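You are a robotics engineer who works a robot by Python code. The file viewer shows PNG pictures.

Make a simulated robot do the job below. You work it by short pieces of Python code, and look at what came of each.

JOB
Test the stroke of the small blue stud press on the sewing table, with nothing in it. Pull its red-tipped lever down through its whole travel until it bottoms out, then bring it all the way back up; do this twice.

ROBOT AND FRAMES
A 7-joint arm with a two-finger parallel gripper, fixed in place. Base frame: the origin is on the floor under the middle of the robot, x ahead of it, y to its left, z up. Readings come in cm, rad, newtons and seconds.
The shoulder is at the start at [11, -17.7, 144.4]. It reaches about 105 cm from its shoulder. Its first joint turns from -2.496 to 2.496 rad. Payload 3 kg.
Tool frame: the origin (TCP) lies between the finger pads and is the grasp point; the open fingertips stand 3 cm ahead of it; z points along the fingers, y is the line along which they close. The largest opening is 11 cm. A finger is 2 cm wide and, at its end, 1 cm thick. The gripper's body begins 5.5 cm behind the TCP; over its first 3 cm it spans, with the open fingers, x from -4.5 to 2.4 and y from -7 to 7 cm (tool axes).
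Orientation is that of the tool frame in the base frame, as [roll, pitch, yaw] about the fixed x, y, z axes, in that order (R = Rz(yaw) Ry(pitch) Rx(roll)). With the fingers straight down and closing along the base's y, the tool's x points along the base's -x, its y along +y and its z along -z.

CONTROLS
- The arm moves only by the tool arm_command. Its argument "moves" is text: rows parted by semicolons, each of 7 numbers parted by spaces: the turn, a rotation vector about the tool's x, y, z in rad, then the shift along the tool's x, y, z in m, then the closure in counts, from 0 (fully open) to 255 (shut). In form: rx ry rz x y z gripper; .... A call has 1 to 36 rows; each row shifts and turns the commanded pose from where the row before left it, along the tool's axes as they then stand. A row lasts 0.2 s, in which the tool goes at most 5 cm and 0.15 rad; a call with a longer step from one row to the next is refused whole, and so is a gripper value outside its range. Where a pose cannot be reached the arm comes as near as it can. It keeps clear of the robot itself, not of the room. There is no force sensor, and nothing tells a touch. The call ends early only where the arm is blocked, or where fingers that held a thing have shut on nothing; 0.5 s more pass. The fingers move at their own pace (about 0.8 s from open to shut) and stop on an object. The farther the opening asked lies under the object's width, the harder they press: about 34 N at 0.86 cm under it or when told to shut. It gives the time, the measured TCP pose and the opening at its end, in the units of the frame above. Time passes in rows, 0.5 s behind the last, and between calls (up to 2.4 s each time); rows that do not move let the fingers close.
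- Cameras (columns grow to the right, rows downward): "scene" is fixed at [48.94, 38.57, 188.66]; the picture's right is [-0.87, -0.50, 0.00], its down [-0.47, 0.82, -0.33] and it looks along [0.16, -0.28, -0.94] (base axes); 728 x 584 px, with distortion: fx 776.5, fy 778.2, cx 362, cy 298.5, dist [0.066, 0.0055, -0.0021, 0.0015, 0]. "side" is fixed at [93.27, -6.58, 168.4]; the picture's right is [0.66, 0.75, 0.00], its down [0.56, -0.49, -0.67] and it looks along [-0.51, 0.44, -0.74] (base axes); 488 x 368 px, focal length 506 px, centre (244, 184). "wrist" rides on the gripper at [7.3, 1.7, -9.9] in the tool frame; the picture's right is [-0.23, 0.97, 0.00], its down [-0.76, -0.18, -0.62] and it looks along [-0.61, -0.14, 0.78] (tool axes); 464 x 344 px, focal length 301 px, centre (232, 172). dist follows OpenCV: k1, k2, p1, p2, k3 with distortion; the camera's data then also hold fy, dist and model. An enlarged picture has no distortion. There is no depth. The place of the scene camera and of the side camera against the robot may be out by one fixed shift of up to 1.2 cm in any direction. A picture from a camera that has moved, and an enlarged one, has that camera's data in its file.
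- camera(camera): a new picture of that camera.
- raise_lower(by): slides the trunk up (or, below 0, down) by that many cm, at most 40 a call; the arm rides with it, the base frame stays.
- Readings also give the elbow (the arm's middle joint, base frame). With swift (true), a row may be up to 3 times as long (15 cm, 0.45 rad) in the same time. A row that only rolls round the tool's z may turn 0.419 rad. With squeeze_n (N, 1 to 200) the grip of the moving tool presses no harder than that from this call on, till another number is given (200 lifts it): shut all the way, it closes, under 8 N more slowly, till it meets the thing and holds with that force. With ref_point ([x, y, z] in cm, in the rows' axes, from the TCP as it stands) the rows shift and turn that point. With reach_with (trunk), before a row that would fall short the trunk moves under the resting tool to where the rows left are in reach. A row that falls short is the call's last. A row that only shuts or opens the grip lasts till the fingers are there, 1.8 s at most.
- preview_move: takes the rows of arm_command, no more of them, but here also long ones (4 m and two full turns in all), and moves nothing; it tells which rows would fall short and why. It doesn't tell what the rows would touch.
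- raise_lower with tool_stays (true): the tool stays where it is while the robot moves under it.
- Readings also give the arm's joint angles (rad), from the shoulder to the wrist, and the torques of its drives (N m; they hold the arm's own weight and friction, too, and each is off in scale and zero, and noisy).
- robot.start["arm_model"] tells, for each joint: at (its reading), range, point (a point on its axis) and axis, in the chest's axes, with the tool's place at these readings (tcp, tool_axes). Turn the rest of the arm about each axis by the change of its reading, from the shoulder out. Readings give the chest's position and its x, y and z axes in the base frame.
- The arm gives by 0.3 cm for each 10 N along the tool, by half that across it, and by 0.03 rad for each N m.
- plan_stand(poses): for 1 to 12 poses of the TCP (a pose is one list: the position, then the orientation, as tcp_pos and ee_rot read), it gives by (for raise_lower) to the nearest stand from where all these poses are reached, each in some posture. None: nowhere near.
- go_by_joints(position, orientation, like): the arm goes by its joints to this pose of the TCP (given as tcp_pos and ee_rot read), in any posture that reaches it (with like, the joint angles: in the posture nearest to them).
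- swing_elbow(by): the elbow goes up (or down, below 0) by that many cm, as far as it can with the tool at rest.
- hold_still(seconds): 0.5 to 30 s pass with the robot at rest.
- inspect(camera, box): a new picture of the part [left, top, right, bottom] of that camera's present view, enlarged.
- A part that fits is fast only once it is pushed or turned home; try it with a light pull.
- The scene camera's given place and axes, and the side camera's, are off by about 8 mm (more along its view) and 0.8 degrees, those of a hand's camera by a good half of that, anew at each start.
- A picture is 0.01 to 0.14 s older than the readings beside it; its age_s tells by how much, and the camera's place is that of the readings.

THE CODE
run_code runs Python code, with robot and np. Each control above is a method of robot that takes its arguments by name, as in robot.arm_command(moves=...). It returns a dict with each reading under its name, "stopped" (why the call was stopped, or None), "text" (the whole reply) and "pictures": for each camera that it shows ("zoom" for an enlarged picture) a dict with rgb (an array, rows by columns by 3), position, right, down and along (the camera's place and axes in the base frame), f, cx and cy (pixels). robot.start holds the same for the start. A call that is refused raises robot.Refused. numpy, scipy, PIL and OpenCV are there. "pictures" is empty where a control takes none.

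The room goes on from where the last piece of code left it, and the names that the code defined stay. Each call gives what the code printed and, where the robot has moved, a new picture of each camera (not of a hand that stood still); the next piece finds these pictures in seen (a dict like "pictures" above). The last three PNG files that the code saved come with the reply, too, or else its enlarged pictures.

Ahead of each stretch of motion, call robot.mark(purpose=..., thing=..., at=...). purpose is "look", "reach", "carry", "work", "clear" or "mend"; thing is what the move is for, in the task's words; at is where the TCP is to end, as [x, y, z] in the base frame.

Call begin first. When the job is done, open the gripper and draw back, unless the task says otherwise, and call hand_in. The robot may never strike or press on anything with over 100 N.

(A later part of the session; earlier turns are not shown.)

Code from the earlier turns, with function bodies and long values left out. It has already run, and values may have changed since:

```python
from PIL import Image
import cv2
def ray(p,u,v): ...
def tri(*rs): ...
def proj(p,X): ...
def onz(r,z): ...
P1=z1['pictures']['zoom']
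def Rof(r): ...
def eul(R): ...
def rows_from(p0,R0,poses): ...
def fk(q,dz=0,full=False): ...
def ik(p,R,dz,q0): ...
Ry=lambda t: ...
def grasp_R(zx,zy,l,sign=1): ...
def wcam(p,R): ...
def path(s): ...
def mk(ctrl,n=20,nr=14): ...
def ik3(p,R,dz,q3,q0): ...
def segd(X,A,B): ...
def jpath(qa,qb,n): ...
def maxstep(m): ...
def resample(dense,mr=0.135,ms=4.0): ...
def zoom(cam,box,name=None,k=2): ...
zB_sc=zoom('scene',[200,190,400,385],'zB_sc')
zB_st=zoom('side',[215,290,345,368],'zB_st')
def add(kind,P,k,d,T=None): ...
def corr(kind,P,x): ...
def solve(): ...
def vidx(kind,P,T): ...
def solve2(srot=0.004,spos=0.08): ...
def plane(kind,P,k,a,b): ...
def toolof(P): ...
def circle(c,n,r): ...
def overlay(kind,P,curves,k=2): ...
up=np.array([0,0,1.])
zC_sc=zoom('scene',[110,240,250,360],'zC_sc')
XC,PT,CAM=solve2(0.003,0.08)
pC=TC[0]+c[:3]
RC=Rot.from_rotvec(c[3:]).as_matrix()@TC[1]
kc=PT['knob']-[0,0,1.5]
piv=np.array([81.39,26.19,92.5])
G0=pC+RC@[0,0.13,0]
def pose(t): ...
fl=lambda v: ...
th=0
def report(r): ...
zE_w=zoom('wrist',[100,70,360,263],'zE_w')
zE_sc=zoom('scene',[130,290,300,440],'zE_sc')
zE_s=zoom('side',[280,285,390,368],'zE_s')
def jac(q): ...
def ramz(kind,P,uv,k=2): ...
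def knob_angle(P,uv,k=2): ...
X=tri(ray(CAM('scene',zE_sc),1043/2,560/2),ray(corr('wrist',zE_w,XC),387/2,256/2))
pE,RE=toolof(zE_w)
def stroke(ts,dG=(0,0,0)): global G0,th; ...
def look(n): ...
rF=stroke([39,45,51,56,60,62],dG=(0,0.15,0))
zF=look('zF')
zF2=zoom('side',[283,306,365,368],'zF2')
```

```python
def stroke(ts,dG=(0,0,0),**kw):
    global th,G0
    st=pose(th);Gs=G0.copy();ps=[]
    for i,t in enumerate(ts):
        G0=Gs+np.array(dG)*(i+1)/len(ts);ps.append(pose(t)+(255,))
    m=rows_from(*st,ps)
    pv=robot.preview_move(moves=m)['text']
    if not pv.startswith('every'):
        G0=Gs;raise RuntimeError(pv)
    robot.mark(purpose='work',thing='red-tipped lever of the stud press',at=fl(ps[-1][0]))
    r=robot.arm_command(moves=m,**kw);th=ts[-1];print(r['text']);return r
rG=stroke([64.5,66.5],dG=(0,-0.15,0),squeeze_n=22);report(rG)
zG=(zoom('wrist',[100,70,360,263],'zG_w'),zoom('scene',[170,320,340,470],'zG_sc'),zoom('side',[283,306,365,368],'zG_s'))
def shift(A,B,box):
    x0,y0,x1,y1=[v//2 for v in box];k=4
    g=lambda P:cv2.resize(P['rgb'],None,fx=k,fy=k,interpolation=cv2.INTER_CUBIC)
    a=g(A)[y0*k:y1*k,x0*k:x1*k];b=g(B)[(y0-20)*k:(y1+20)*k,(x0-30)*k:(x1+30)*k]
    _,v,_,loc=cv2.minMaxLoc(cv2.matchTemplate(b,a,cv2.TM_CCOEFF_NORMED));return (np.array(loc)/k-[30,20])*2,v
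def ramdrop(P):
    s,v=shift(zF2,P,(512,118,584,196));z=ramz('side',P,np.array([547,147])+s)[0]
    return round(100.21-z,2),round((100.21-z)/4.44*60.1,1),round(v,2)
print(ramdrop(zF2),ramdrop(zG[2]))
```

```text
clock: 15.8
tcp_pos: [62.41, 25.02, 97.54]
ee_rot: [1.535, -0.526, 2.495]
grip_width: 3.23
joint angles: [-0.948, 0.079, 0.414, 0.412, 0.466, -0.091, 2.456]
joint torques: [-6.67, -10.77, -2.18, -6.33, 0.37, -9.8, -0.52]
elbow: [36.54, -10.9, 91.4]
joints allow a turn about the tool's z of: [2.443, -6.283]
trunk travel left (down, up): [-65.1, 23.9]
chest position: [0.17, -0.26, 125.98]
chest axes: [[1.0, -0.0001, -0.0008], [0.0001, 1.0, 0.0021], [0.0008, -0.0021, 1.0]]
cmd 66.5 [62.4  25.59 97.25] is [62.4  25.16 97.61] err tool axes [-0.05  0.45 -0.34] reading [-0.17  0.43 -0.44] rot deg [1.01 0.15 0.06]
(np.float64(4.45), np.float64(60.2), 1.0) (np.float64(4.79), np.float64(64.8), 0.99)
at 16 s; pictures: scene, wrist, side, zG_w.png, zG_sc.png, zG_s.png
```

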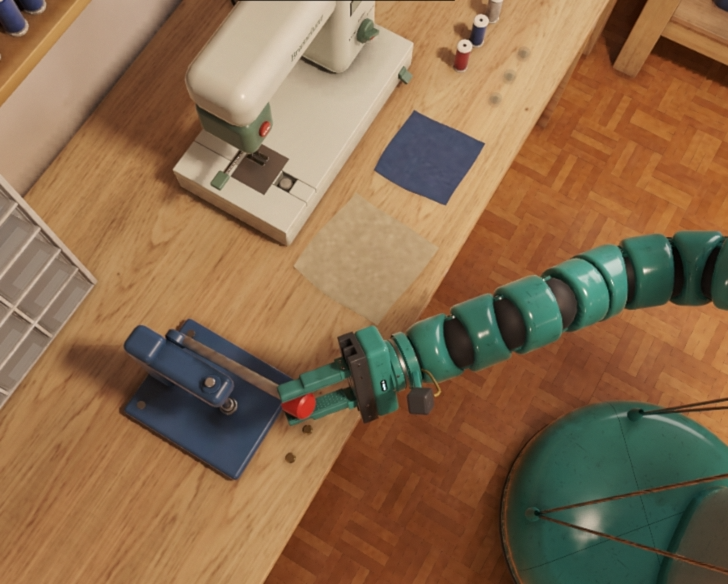

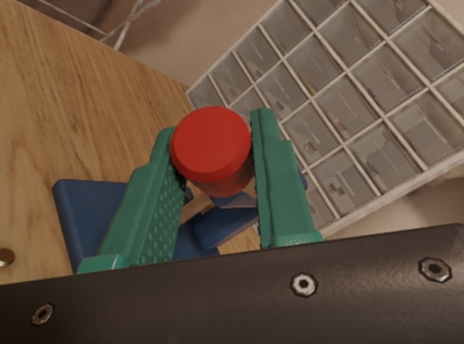

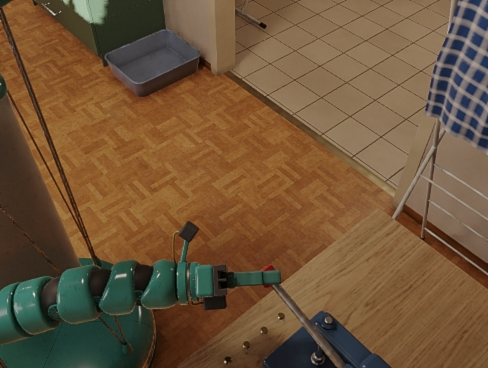

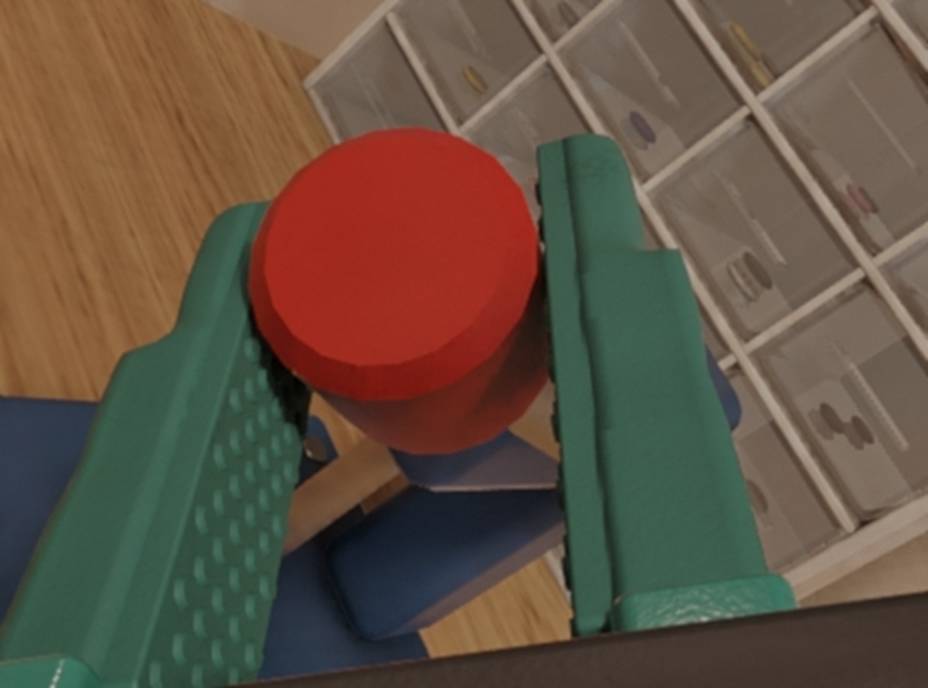

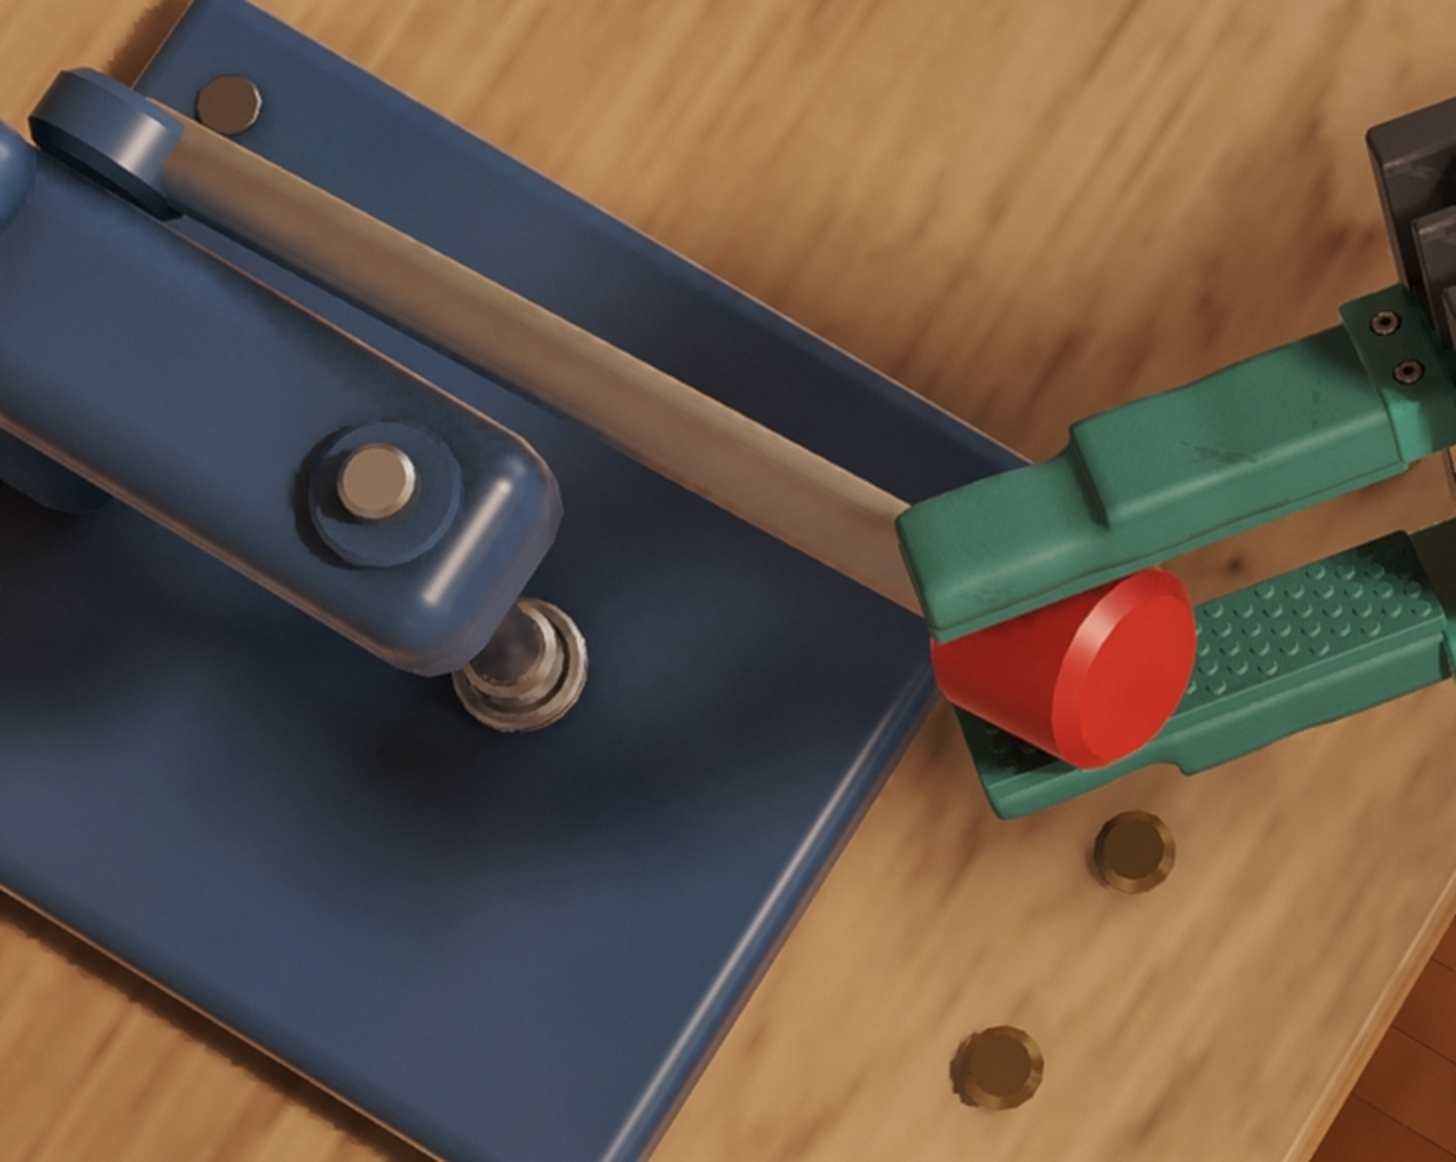

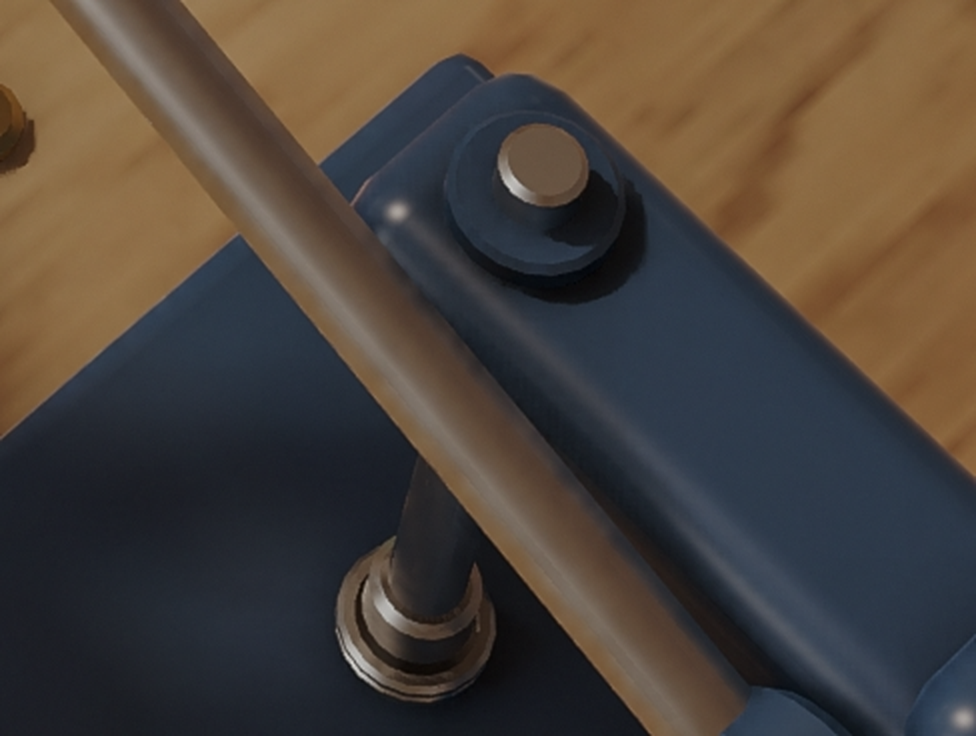

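```python
rH=stroke([68.7,70.5]);report(rH)
zH=(zoom('wrist',[100,70,360,263]),zoom('scene',[170,320,340,470]),zoom('side',[283,306,365,368],'zH_s'))
print(ramdrop(zH[2]))
```

```text
clock: 16.5
tcp_pos: [62.13, 25.0, 96.43]
ee_rot: [1.482, -0.469, 2.523]
grip_width: 3.21
joint angles: [-0.962, 0.073, 0.387, 0.394, 0.403, -0.052, 2.407]
joint torques: [-8.98, -11.96, -2.3, -4.87, 0.18, -8.98, -0.55]
elbow: [35.44, -10.08, 89.92]
joints allow a turn about the tool's z of: [2.618, -6.283]
trunk travel left (down, up): [-65.1, 23.9]
chest position: [0.17, -0.24, 126.05]
chest axes: [[1.0, -0.0002, -0.0009], [0.0002, 1.0, 0.0022], [0.0009, -0.0022, 1.0]]
cmd 70.5 [62.12 25.59 95.92] is [62.07 25.19 96.38] err tool axes [ 0.03  0.52 -0.31] reading [-0.1   0.65 -0.42] rot deg [1.36 0.01 0.23]
(np.float64(5.07), np.float64(68.6), 0.98)
at 17 s; pictures: scene, wrist, side, zH_s.png
```

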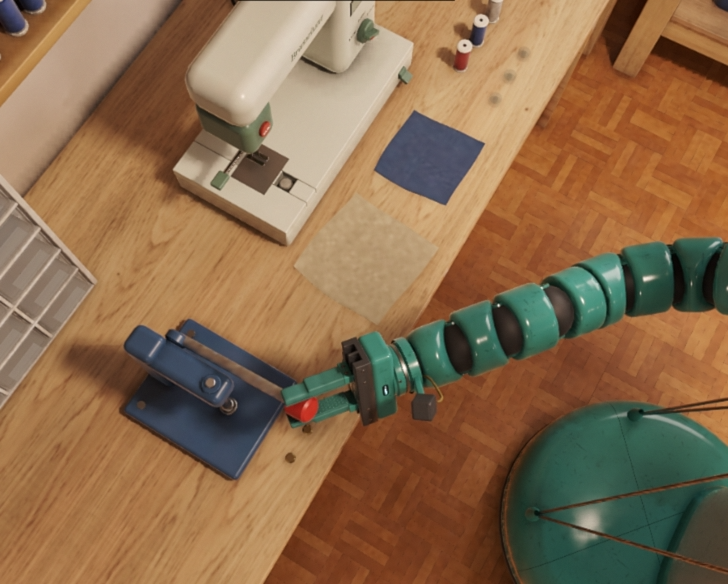

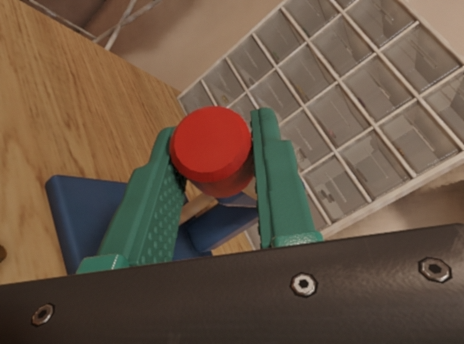

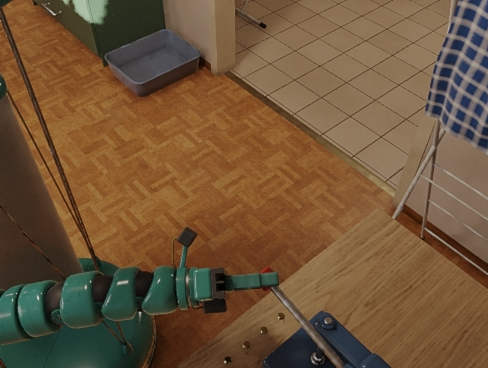

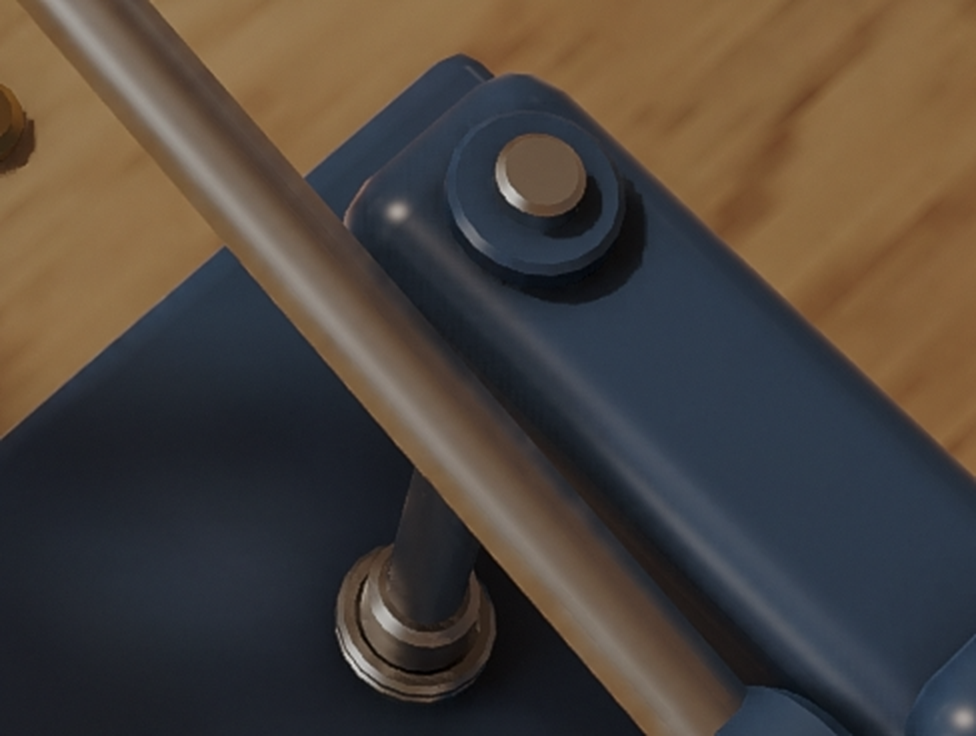

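```python
rI=stroke([72.2,73.5]);report(rI)
zI=(zoom('wrist',[100,70,360,263]),zoom('scene',[170,320,340,470]),zoom('side',[283,306,365,368],'zI_s'))
print(ramdrop(zI[2]))
```

```text
clock: 17.3
tcp_pos: [62.13, 25.08, 95.98]
ee_rot: [1.45, -0.426, 2.532]
grip_width: 3.27
joint angles: [-0.97, 0.073, 0.375, 0.384, 0.365, -0.031, 2.374]
joint torques: [-12.03, -37.16, -12.22, -29.26, 0.0, -21.45, -0.63]
elbow: [35.64, -10.35, 89.52]
joints allow a turn about the tool's z of: [2.793, -6.283]
trunk travel left (down, up): [-65.1, 23.9]
chest position: [-0.02, -0.17, 126.01]
chest axes: [[1.0, -0.0001, -0.0001], [0.0001, 1.0, 0.0026], [0.0001, -0.0026, 1.0]]
cmd 73.5 [61.96 25.59 94.91] is [62.05 25.19 95.91] err tool axes [ 0.13  1.07 -0.17] reading [ 0.04  1.18 -0.2 ] rot deg [1.14 0.13 0.24]
(np.float64(5.15), np.float64(69.7), 0.98)
at 17 s; pictures: scene, wrist, side, zI_s.png
```

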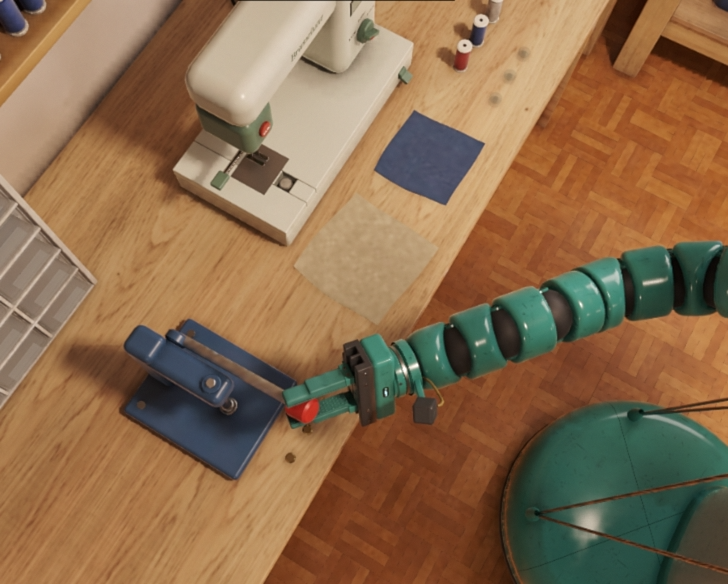

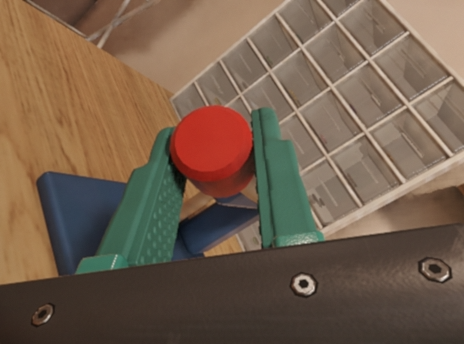

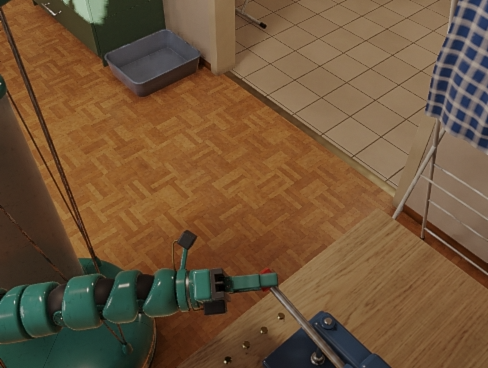

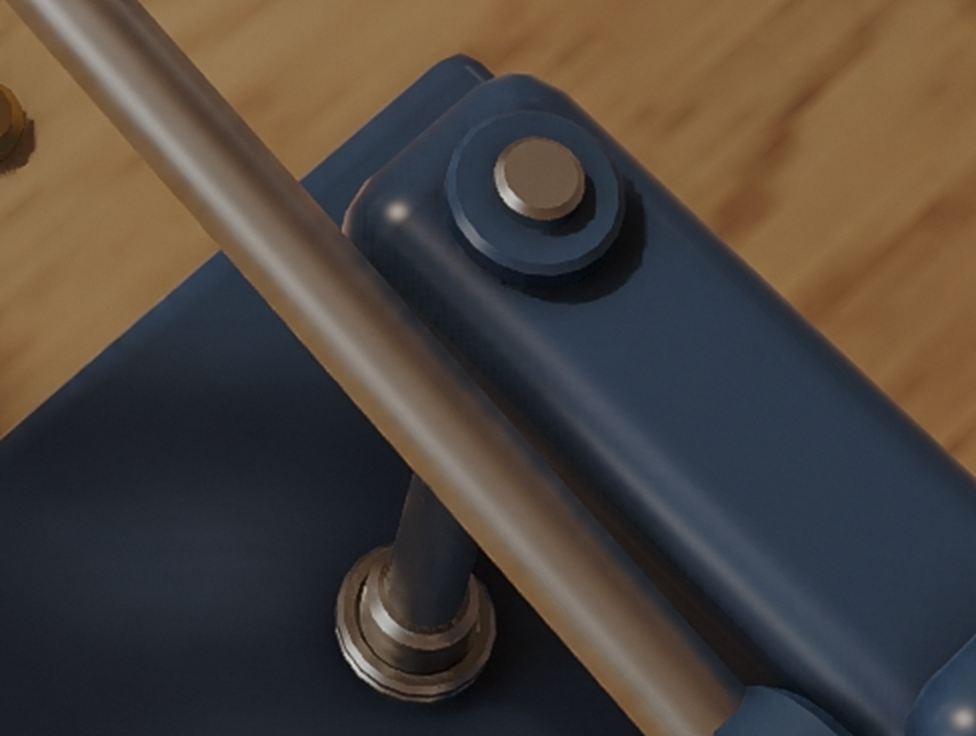

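```python
rJ=stroke([71,66,59.5,52.5,45.5,38.5,31.5,24.5,17.5,11,5.5,1.5,-1]);report(rJ)
zJ_sc=zoom('scene',[110,240,250,360],'zJ_sc');zJ_w=zoom('wrist',[100,70,360,263],'zJ_w')
```

```text
clock: 20.4
tcp_pos: [78.17, 25.37, 111.61]
ee_rot: [-3.126, -0.97, 1.24]
grip_width: 3.2
joint angles: [-0.819, 0.49, 0.337, 0.127, 0.89, -0.485, 2.21]
joint torques: [5.05, 31.18, 7.38, 24.53, 3.01, 11.23, -0.08]
elbow: [52.36, 0.13, 118.93]
joints allow a turn about the tool's z of: [1.047, -5.411]
trunk travel left (down, up): [-65.1, 23.9]
chest position: [0.29, -0.04, 126.54]
chest axes: [[1.0, 0.0003, -0.0014], [-0.0003, 1.0, 0.0004], [0.0014, -0.0004, 1.0]]
cmd -1 [ 78.52  25.59 111.86] is [ 78.24  25.46 111.64] err tool axes [-0.31 -0.22 -0.05] reading [-0.39 -0.26 -0.12] rot deg [-0.36 -0.19  0.17]
at 20 s; pictures: scene, wrist, side, zJ_sc.png, zJ_w.png
```

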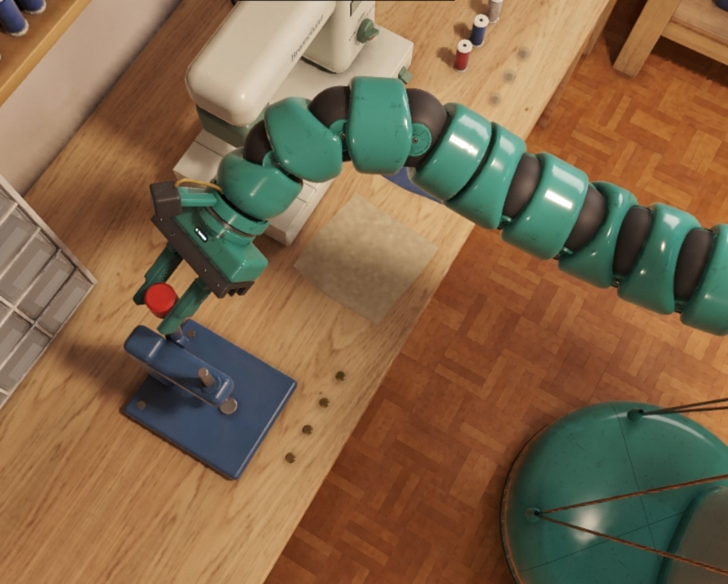

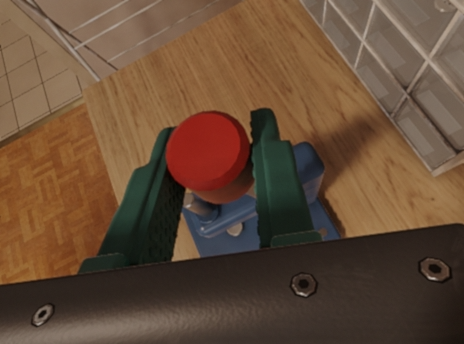

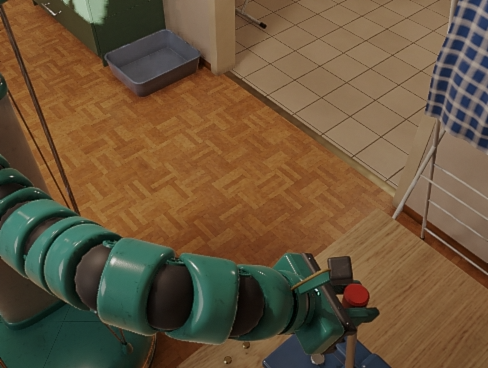

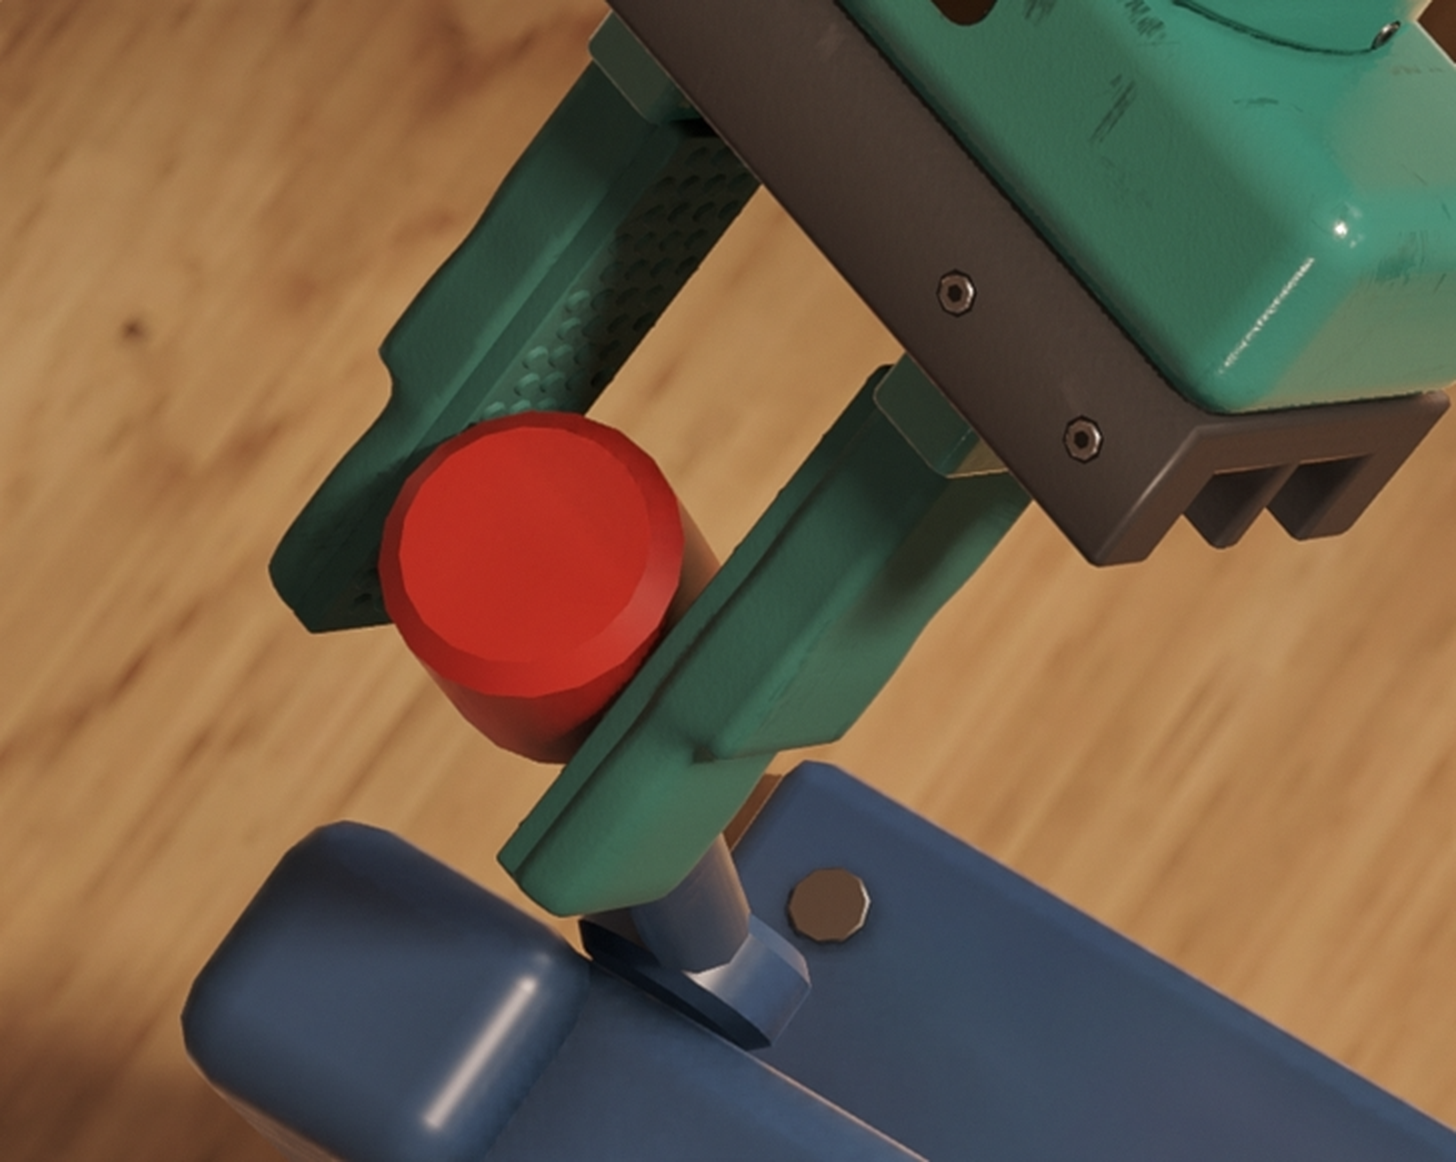

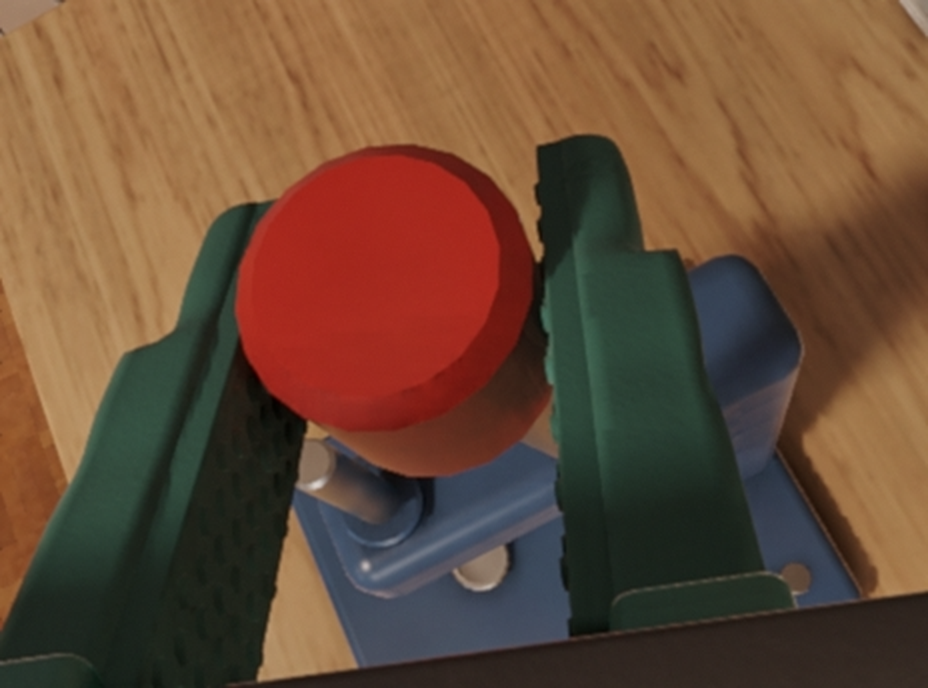

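```python
rK=stroke([2,7.5,14.5,21.5,28.5,35.5,42.5,49.5,56,62,66.5,69.5,71.7,73.1]);report(rK)
zK=(zoom('wrist',[100,70,360,263],'zK_w'),zoom('scene',[170,320,340,470]),zoom('side',[283,306,365,368],'zK_s'))
print(ramdrop(zK[2]),ramdrop(zI[2]))
def rodedge(P):
    out=[]
    for row in (100,110,120):
        g=P['rgb'][row-2:row+3,95:175].astype(float).mean(0);v=g[:,2]-g[:,0];out.append(v)
    return np.array(out)
for n,z in (('G',zG),('H',zH),('I',zI),('K',zK)):
    im=z[1]['rgb'].astype(int);mk_=(im[...,0]>110)&(im[...,0]>2.8*im[...,1]);ys,xs=np.nonzero(mk_);print(n,xs.max(),ys.max(),np.percentile(xs*0.75+ys*0.66,99.5).round(1))
```

```text
clock: 23.4
tcp_pos: [62.26, 25.1, 95.96]
ee_rot: [1.452, -0.433, 2.529]
grip_width: 3.27
joint angles: [-0.976, 0.073, 0.37, 0.38, 0.346, -0.028, 2.389]
joint torques: [-7.98, -24.22, -6.04, -32.69, 0.0, -17.82, -0.58]
elbow: [35.21, -10.02, 89.85]
joints allow a turn about the tool's z of: [2.793, -6.283]
trunk travel left (down, up): [-65.6, 23.4]
chest position: [0.06, -0.43, 126.42]
chest axes: [[1.0, -0.0003, 0.0001], [0.0003, 1.0, 0.0026], [-0.0001, -0.0026, 1.0]]
cmd 73.1 [61.98 25.59 95.04] is [62.08 25.28 96.01] err tool axes [ 0.16  1.   -0.09] reading [-0.09  1.07 -0.13] rot deg [1.34 0.01 0.04]
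(np.float64(5.15), np.float64(69.7), 0.98) (np.float64(5.15), np.float64(69.7), 0.98)
G 596 383 672.3
H 607 395 688.1
I 609 399 692.6
K 610 399 692.6
at 23 s; pictures: scene, wrist, side, zK_w.png, zK_s.png
```

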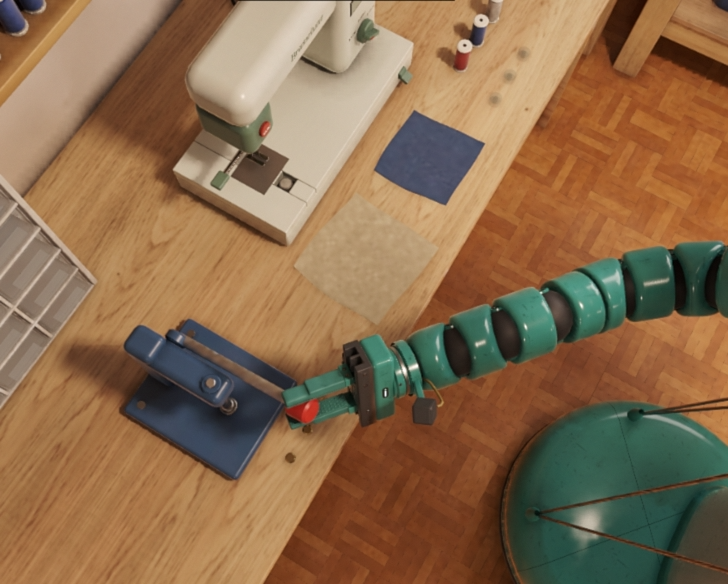

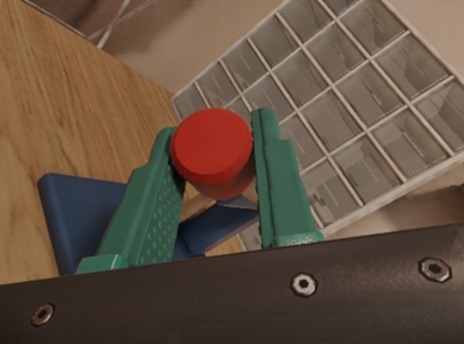

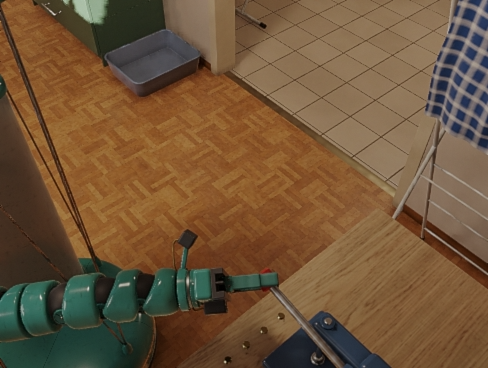

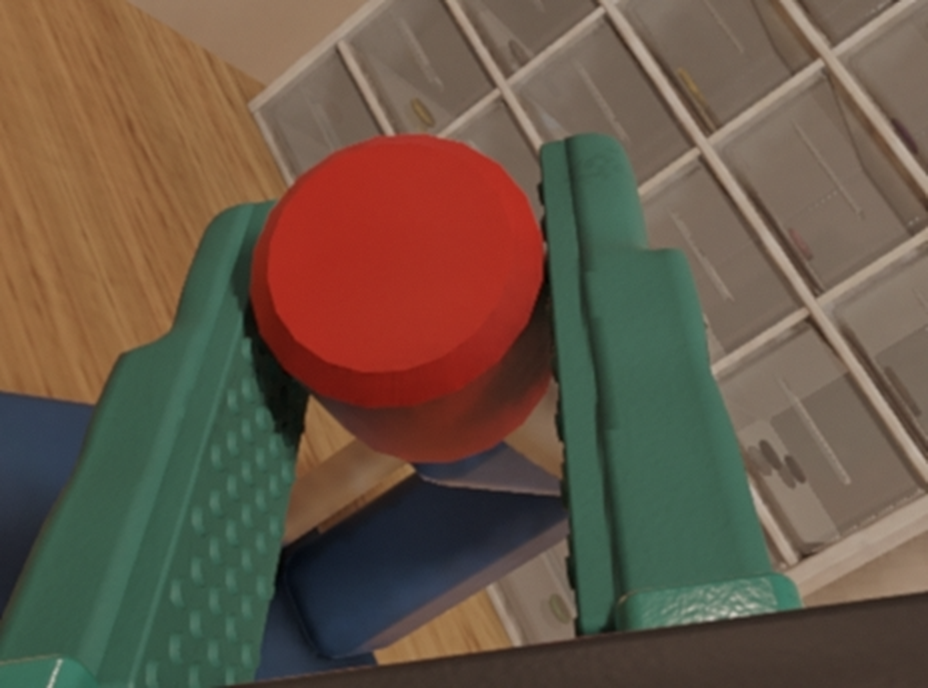

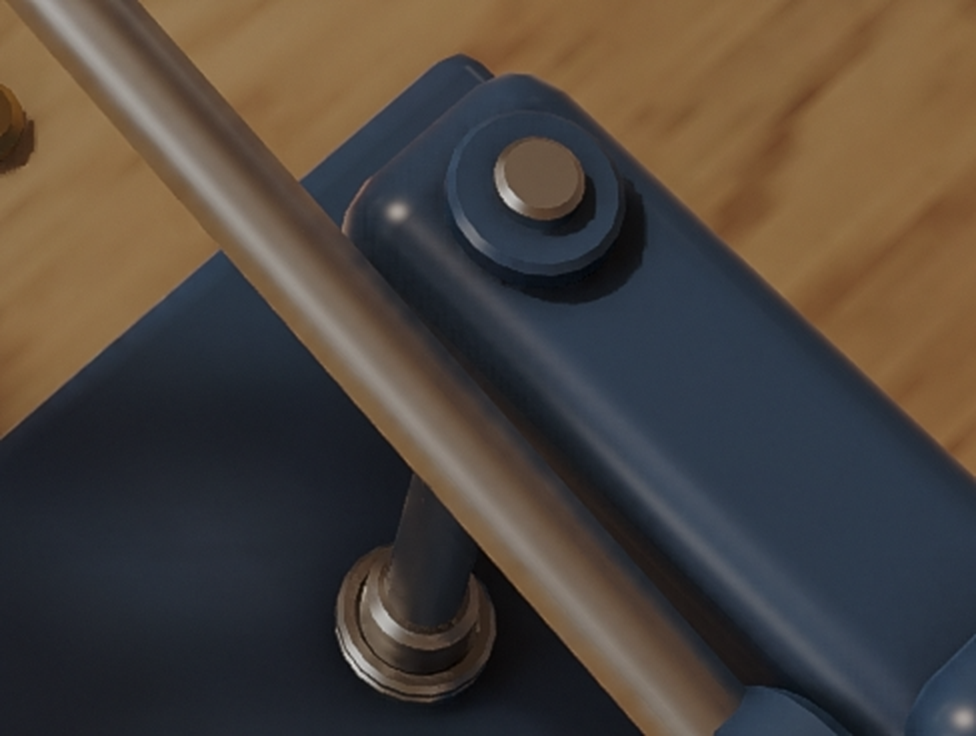

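```python
rL=stroke([71,66,59.5,52.5,45.5,38.5,31.5,24.5,17.5,11,5.5,1.5,-0.8]);report(rL)
zL_sc=zoom('scene',[110,240,250,360],'zL_sc')
print('knob shift from start, px',shift(zC_sc,zL_sc,(420,440,670,680)))
pL,RL=pose(th)
back=[(pL,RL,120)]+[(pL-RL[:,2]*a+np.array([-b,0,0]),Ry(c)@RL,g) for a,b,c,g in ((1.5,0.1,0,90),(4,0.3,2,50),(7,1,6,10),(9.5,3,12,0),(11,5.5,18,0),(11.5,7.5,22,0))]
mb=rows_from(pL,RL,back);print(maxstep(mb),robot.preview_move(moves=mb)['text'])
for p,R,g in back: print(p,R.T@(kc-p),g)
```

```text
clock: 26.4
tcp_pos: [78.22, 25.35, 111.61]
ee_rot: [-3.132, -0.969, 1.239]
grip_width: 3.17
joint angles: [-0.787, 0.483, 0.318, 0.138, 0.888, -0.485, 2.236]
joint torques: [5.43, 43.28, 7.25, 33.9, 3.56, 15.93, -0.19]
elbow: [52.65, -0.14, 118.38]
joints allow a turn about the tool's z of: [1.047, -5.411]
trunk travel left (down, up): [-65.6, 23.4]
chest position: [0.11, 0.01, 126.32]
chest axes: [[1.0, 0.0004, -0.0013], [-0.0004, 1.0, 0.0005], [0.0013, -0.0005, 1.0]]
cmd -0.8 [ 78.45  25.59 111.85] is [ 78.28  25.54 111.52] err tool axes [-0.34 -0.14  0.1 ] reading [-0.37 -0.14 -0.11] rot deg [-0.26 -0.19  0.09]
knob shift from start, px (array([-4.5, -5. ]), 0.7273554801940918)
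(np.float64(0.10471978132139123), np.float64(0.03578276819923243)) every row is in reach
[ 78.45  25.59 111.85] [-0.   -0.22  0.68] 120
[ 77.97  24.41 112.69] [ 0.02 -0.12  2.21] 90
[ 77.13  22.44 114.1 ] [ 0.   -0.02  4.76] 50
[ 75.66  20.08 115.78] [-0.12  0.29  7.97] 10
[ 73.03  18.11 117.18] [-0.51  1.4  11.17] 0
[ 70.14  16.93 118.02] [-1.28  2.72 13.72] 0
[ 68.01  16.53 118.3 ] [-2.04  3.79 15.16] 0
at 26 s; pictures: scene, wrist, side, zL_sc.png
```

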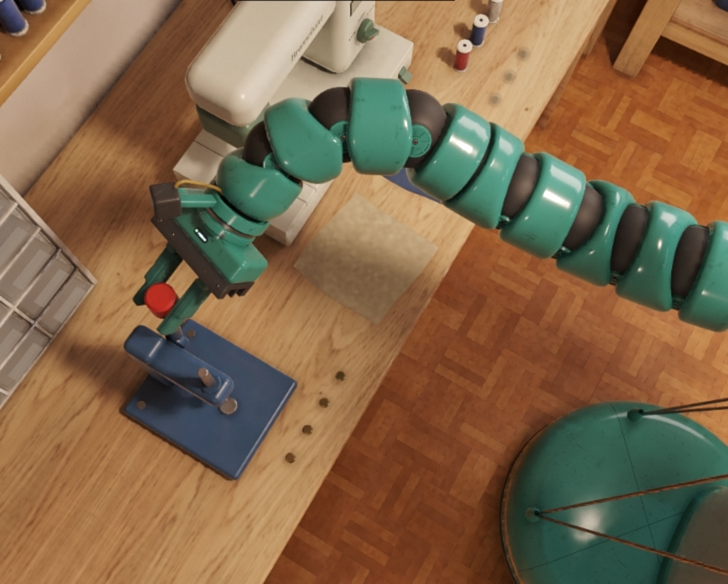

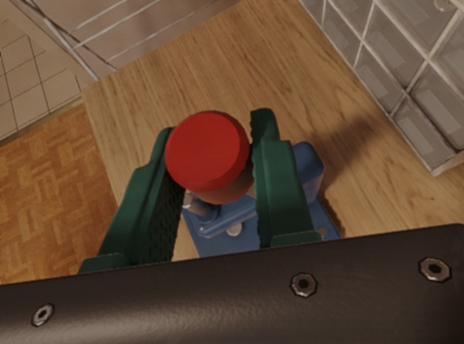

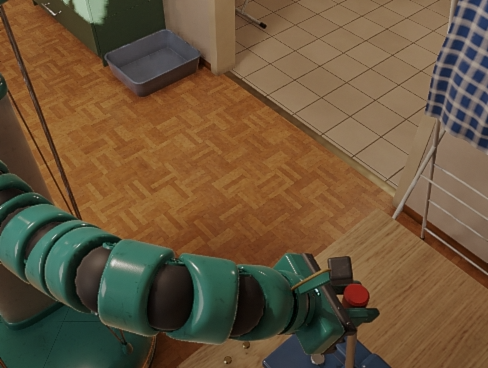

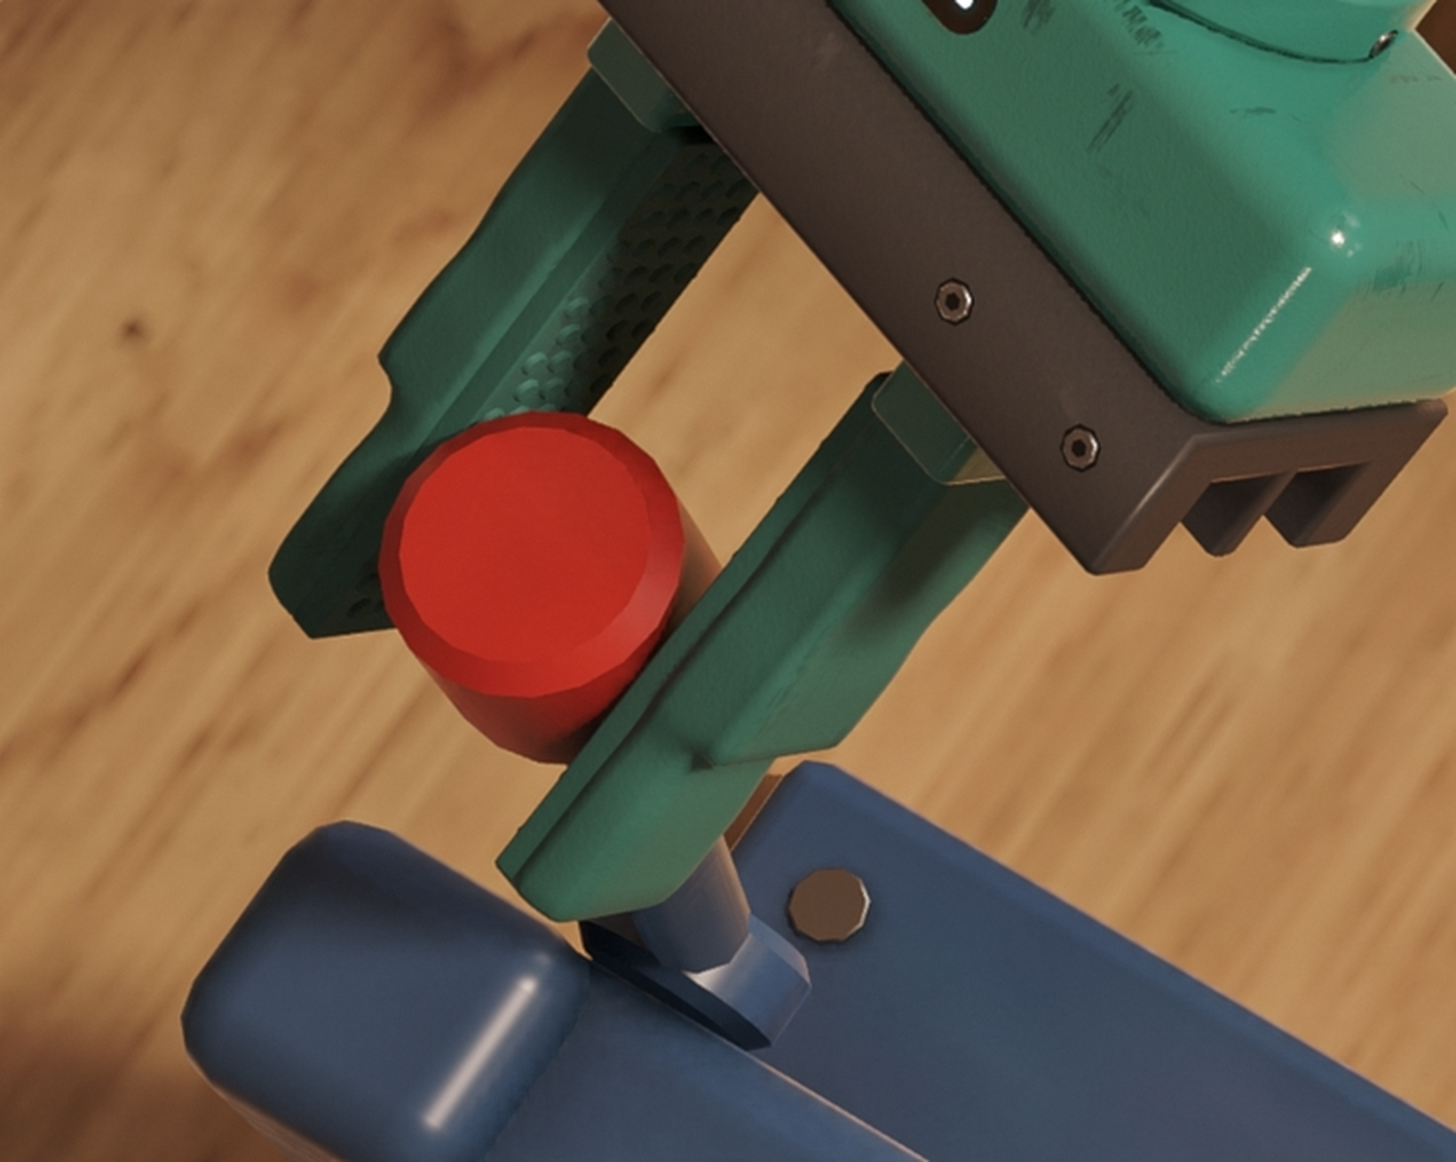

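```python
mb='0 0 0 0 0 0 120;'+';'.join(mb.split(';')[1:])
robot.mark(purpose='clear',thing='red-tipped lever of the stud press',at=fl(back[-1][0]))
rM=robot.arm_command(moves=mb);print(rM['text'])
zM=zoom('scene',[100,265,320,485])
Image.fromarray(np.hstack([P1['rgb'],zM['rgb']])).save('before_after.png')
for P in (P1,zM):
    im=P['rgb'].astype(int);mk_=(im[...,0]>110)&(im[...,0]>2.8*im[...,1]);mk_[170:]=0;mk_[:,320:]=0;ys,xs=np.nonzero(mk_);print(xs.min(),ys.min(),xs.mean(),ys.mean())
```

```text
clock: 28.7
tcp_pos: [67.96, 16.4, 118.32]
ee_rot: [2.459, -0.987, 1.822]
grip_width: 11.01
joint angles: [-0.672, 0.307, 0.543, 0.421, 1.408, -0.471, 2.628]
joint torques: [1.97, 12.26, 5.87, 1.53, 0.46, 0.91, -0.29]
elbow: [47.32, -14.19, 113.21]
joints allow a turn about the tool's z of: [0.349, -5.585]
trunk travel left (down, up): [-65.6, 23.4]
chest position: [0.2, -0.16, 126.53]
chest axes: [[1.0, 0.0003, -0.0019], [-0.0003, 1.0, 0.0007], [0.0019, -0.0007, 1.0]]
194 47 235.7685936443543 94.38471940500338
194 47 236.00677797983138 94.25987766572987
at 29 s; pictures: scene, wrist, side, before_after.png
```

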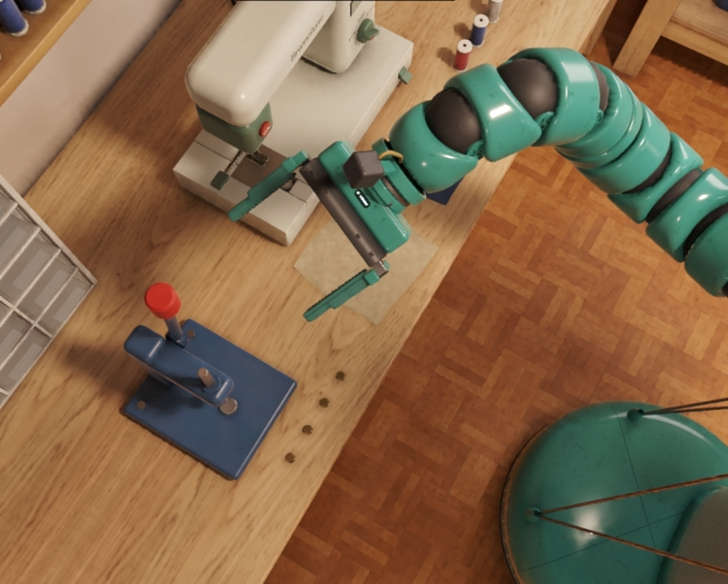

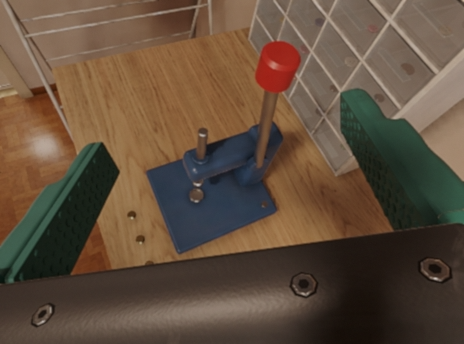

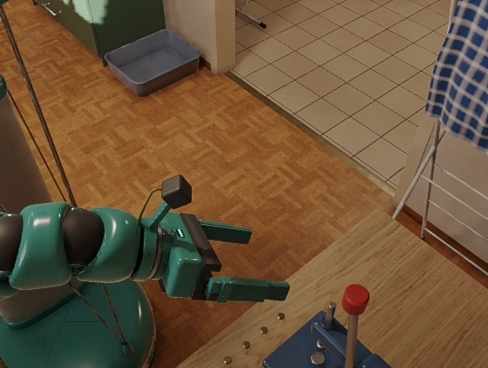

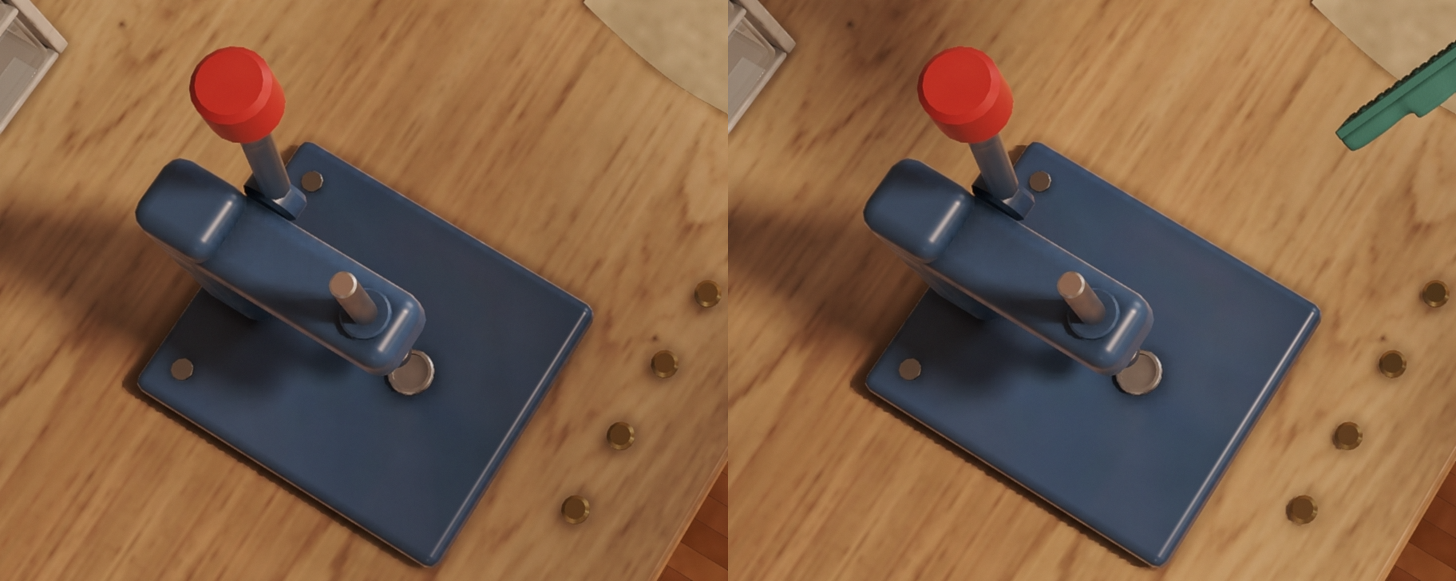

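Request:
hand_in()

```text
Handed in.
```

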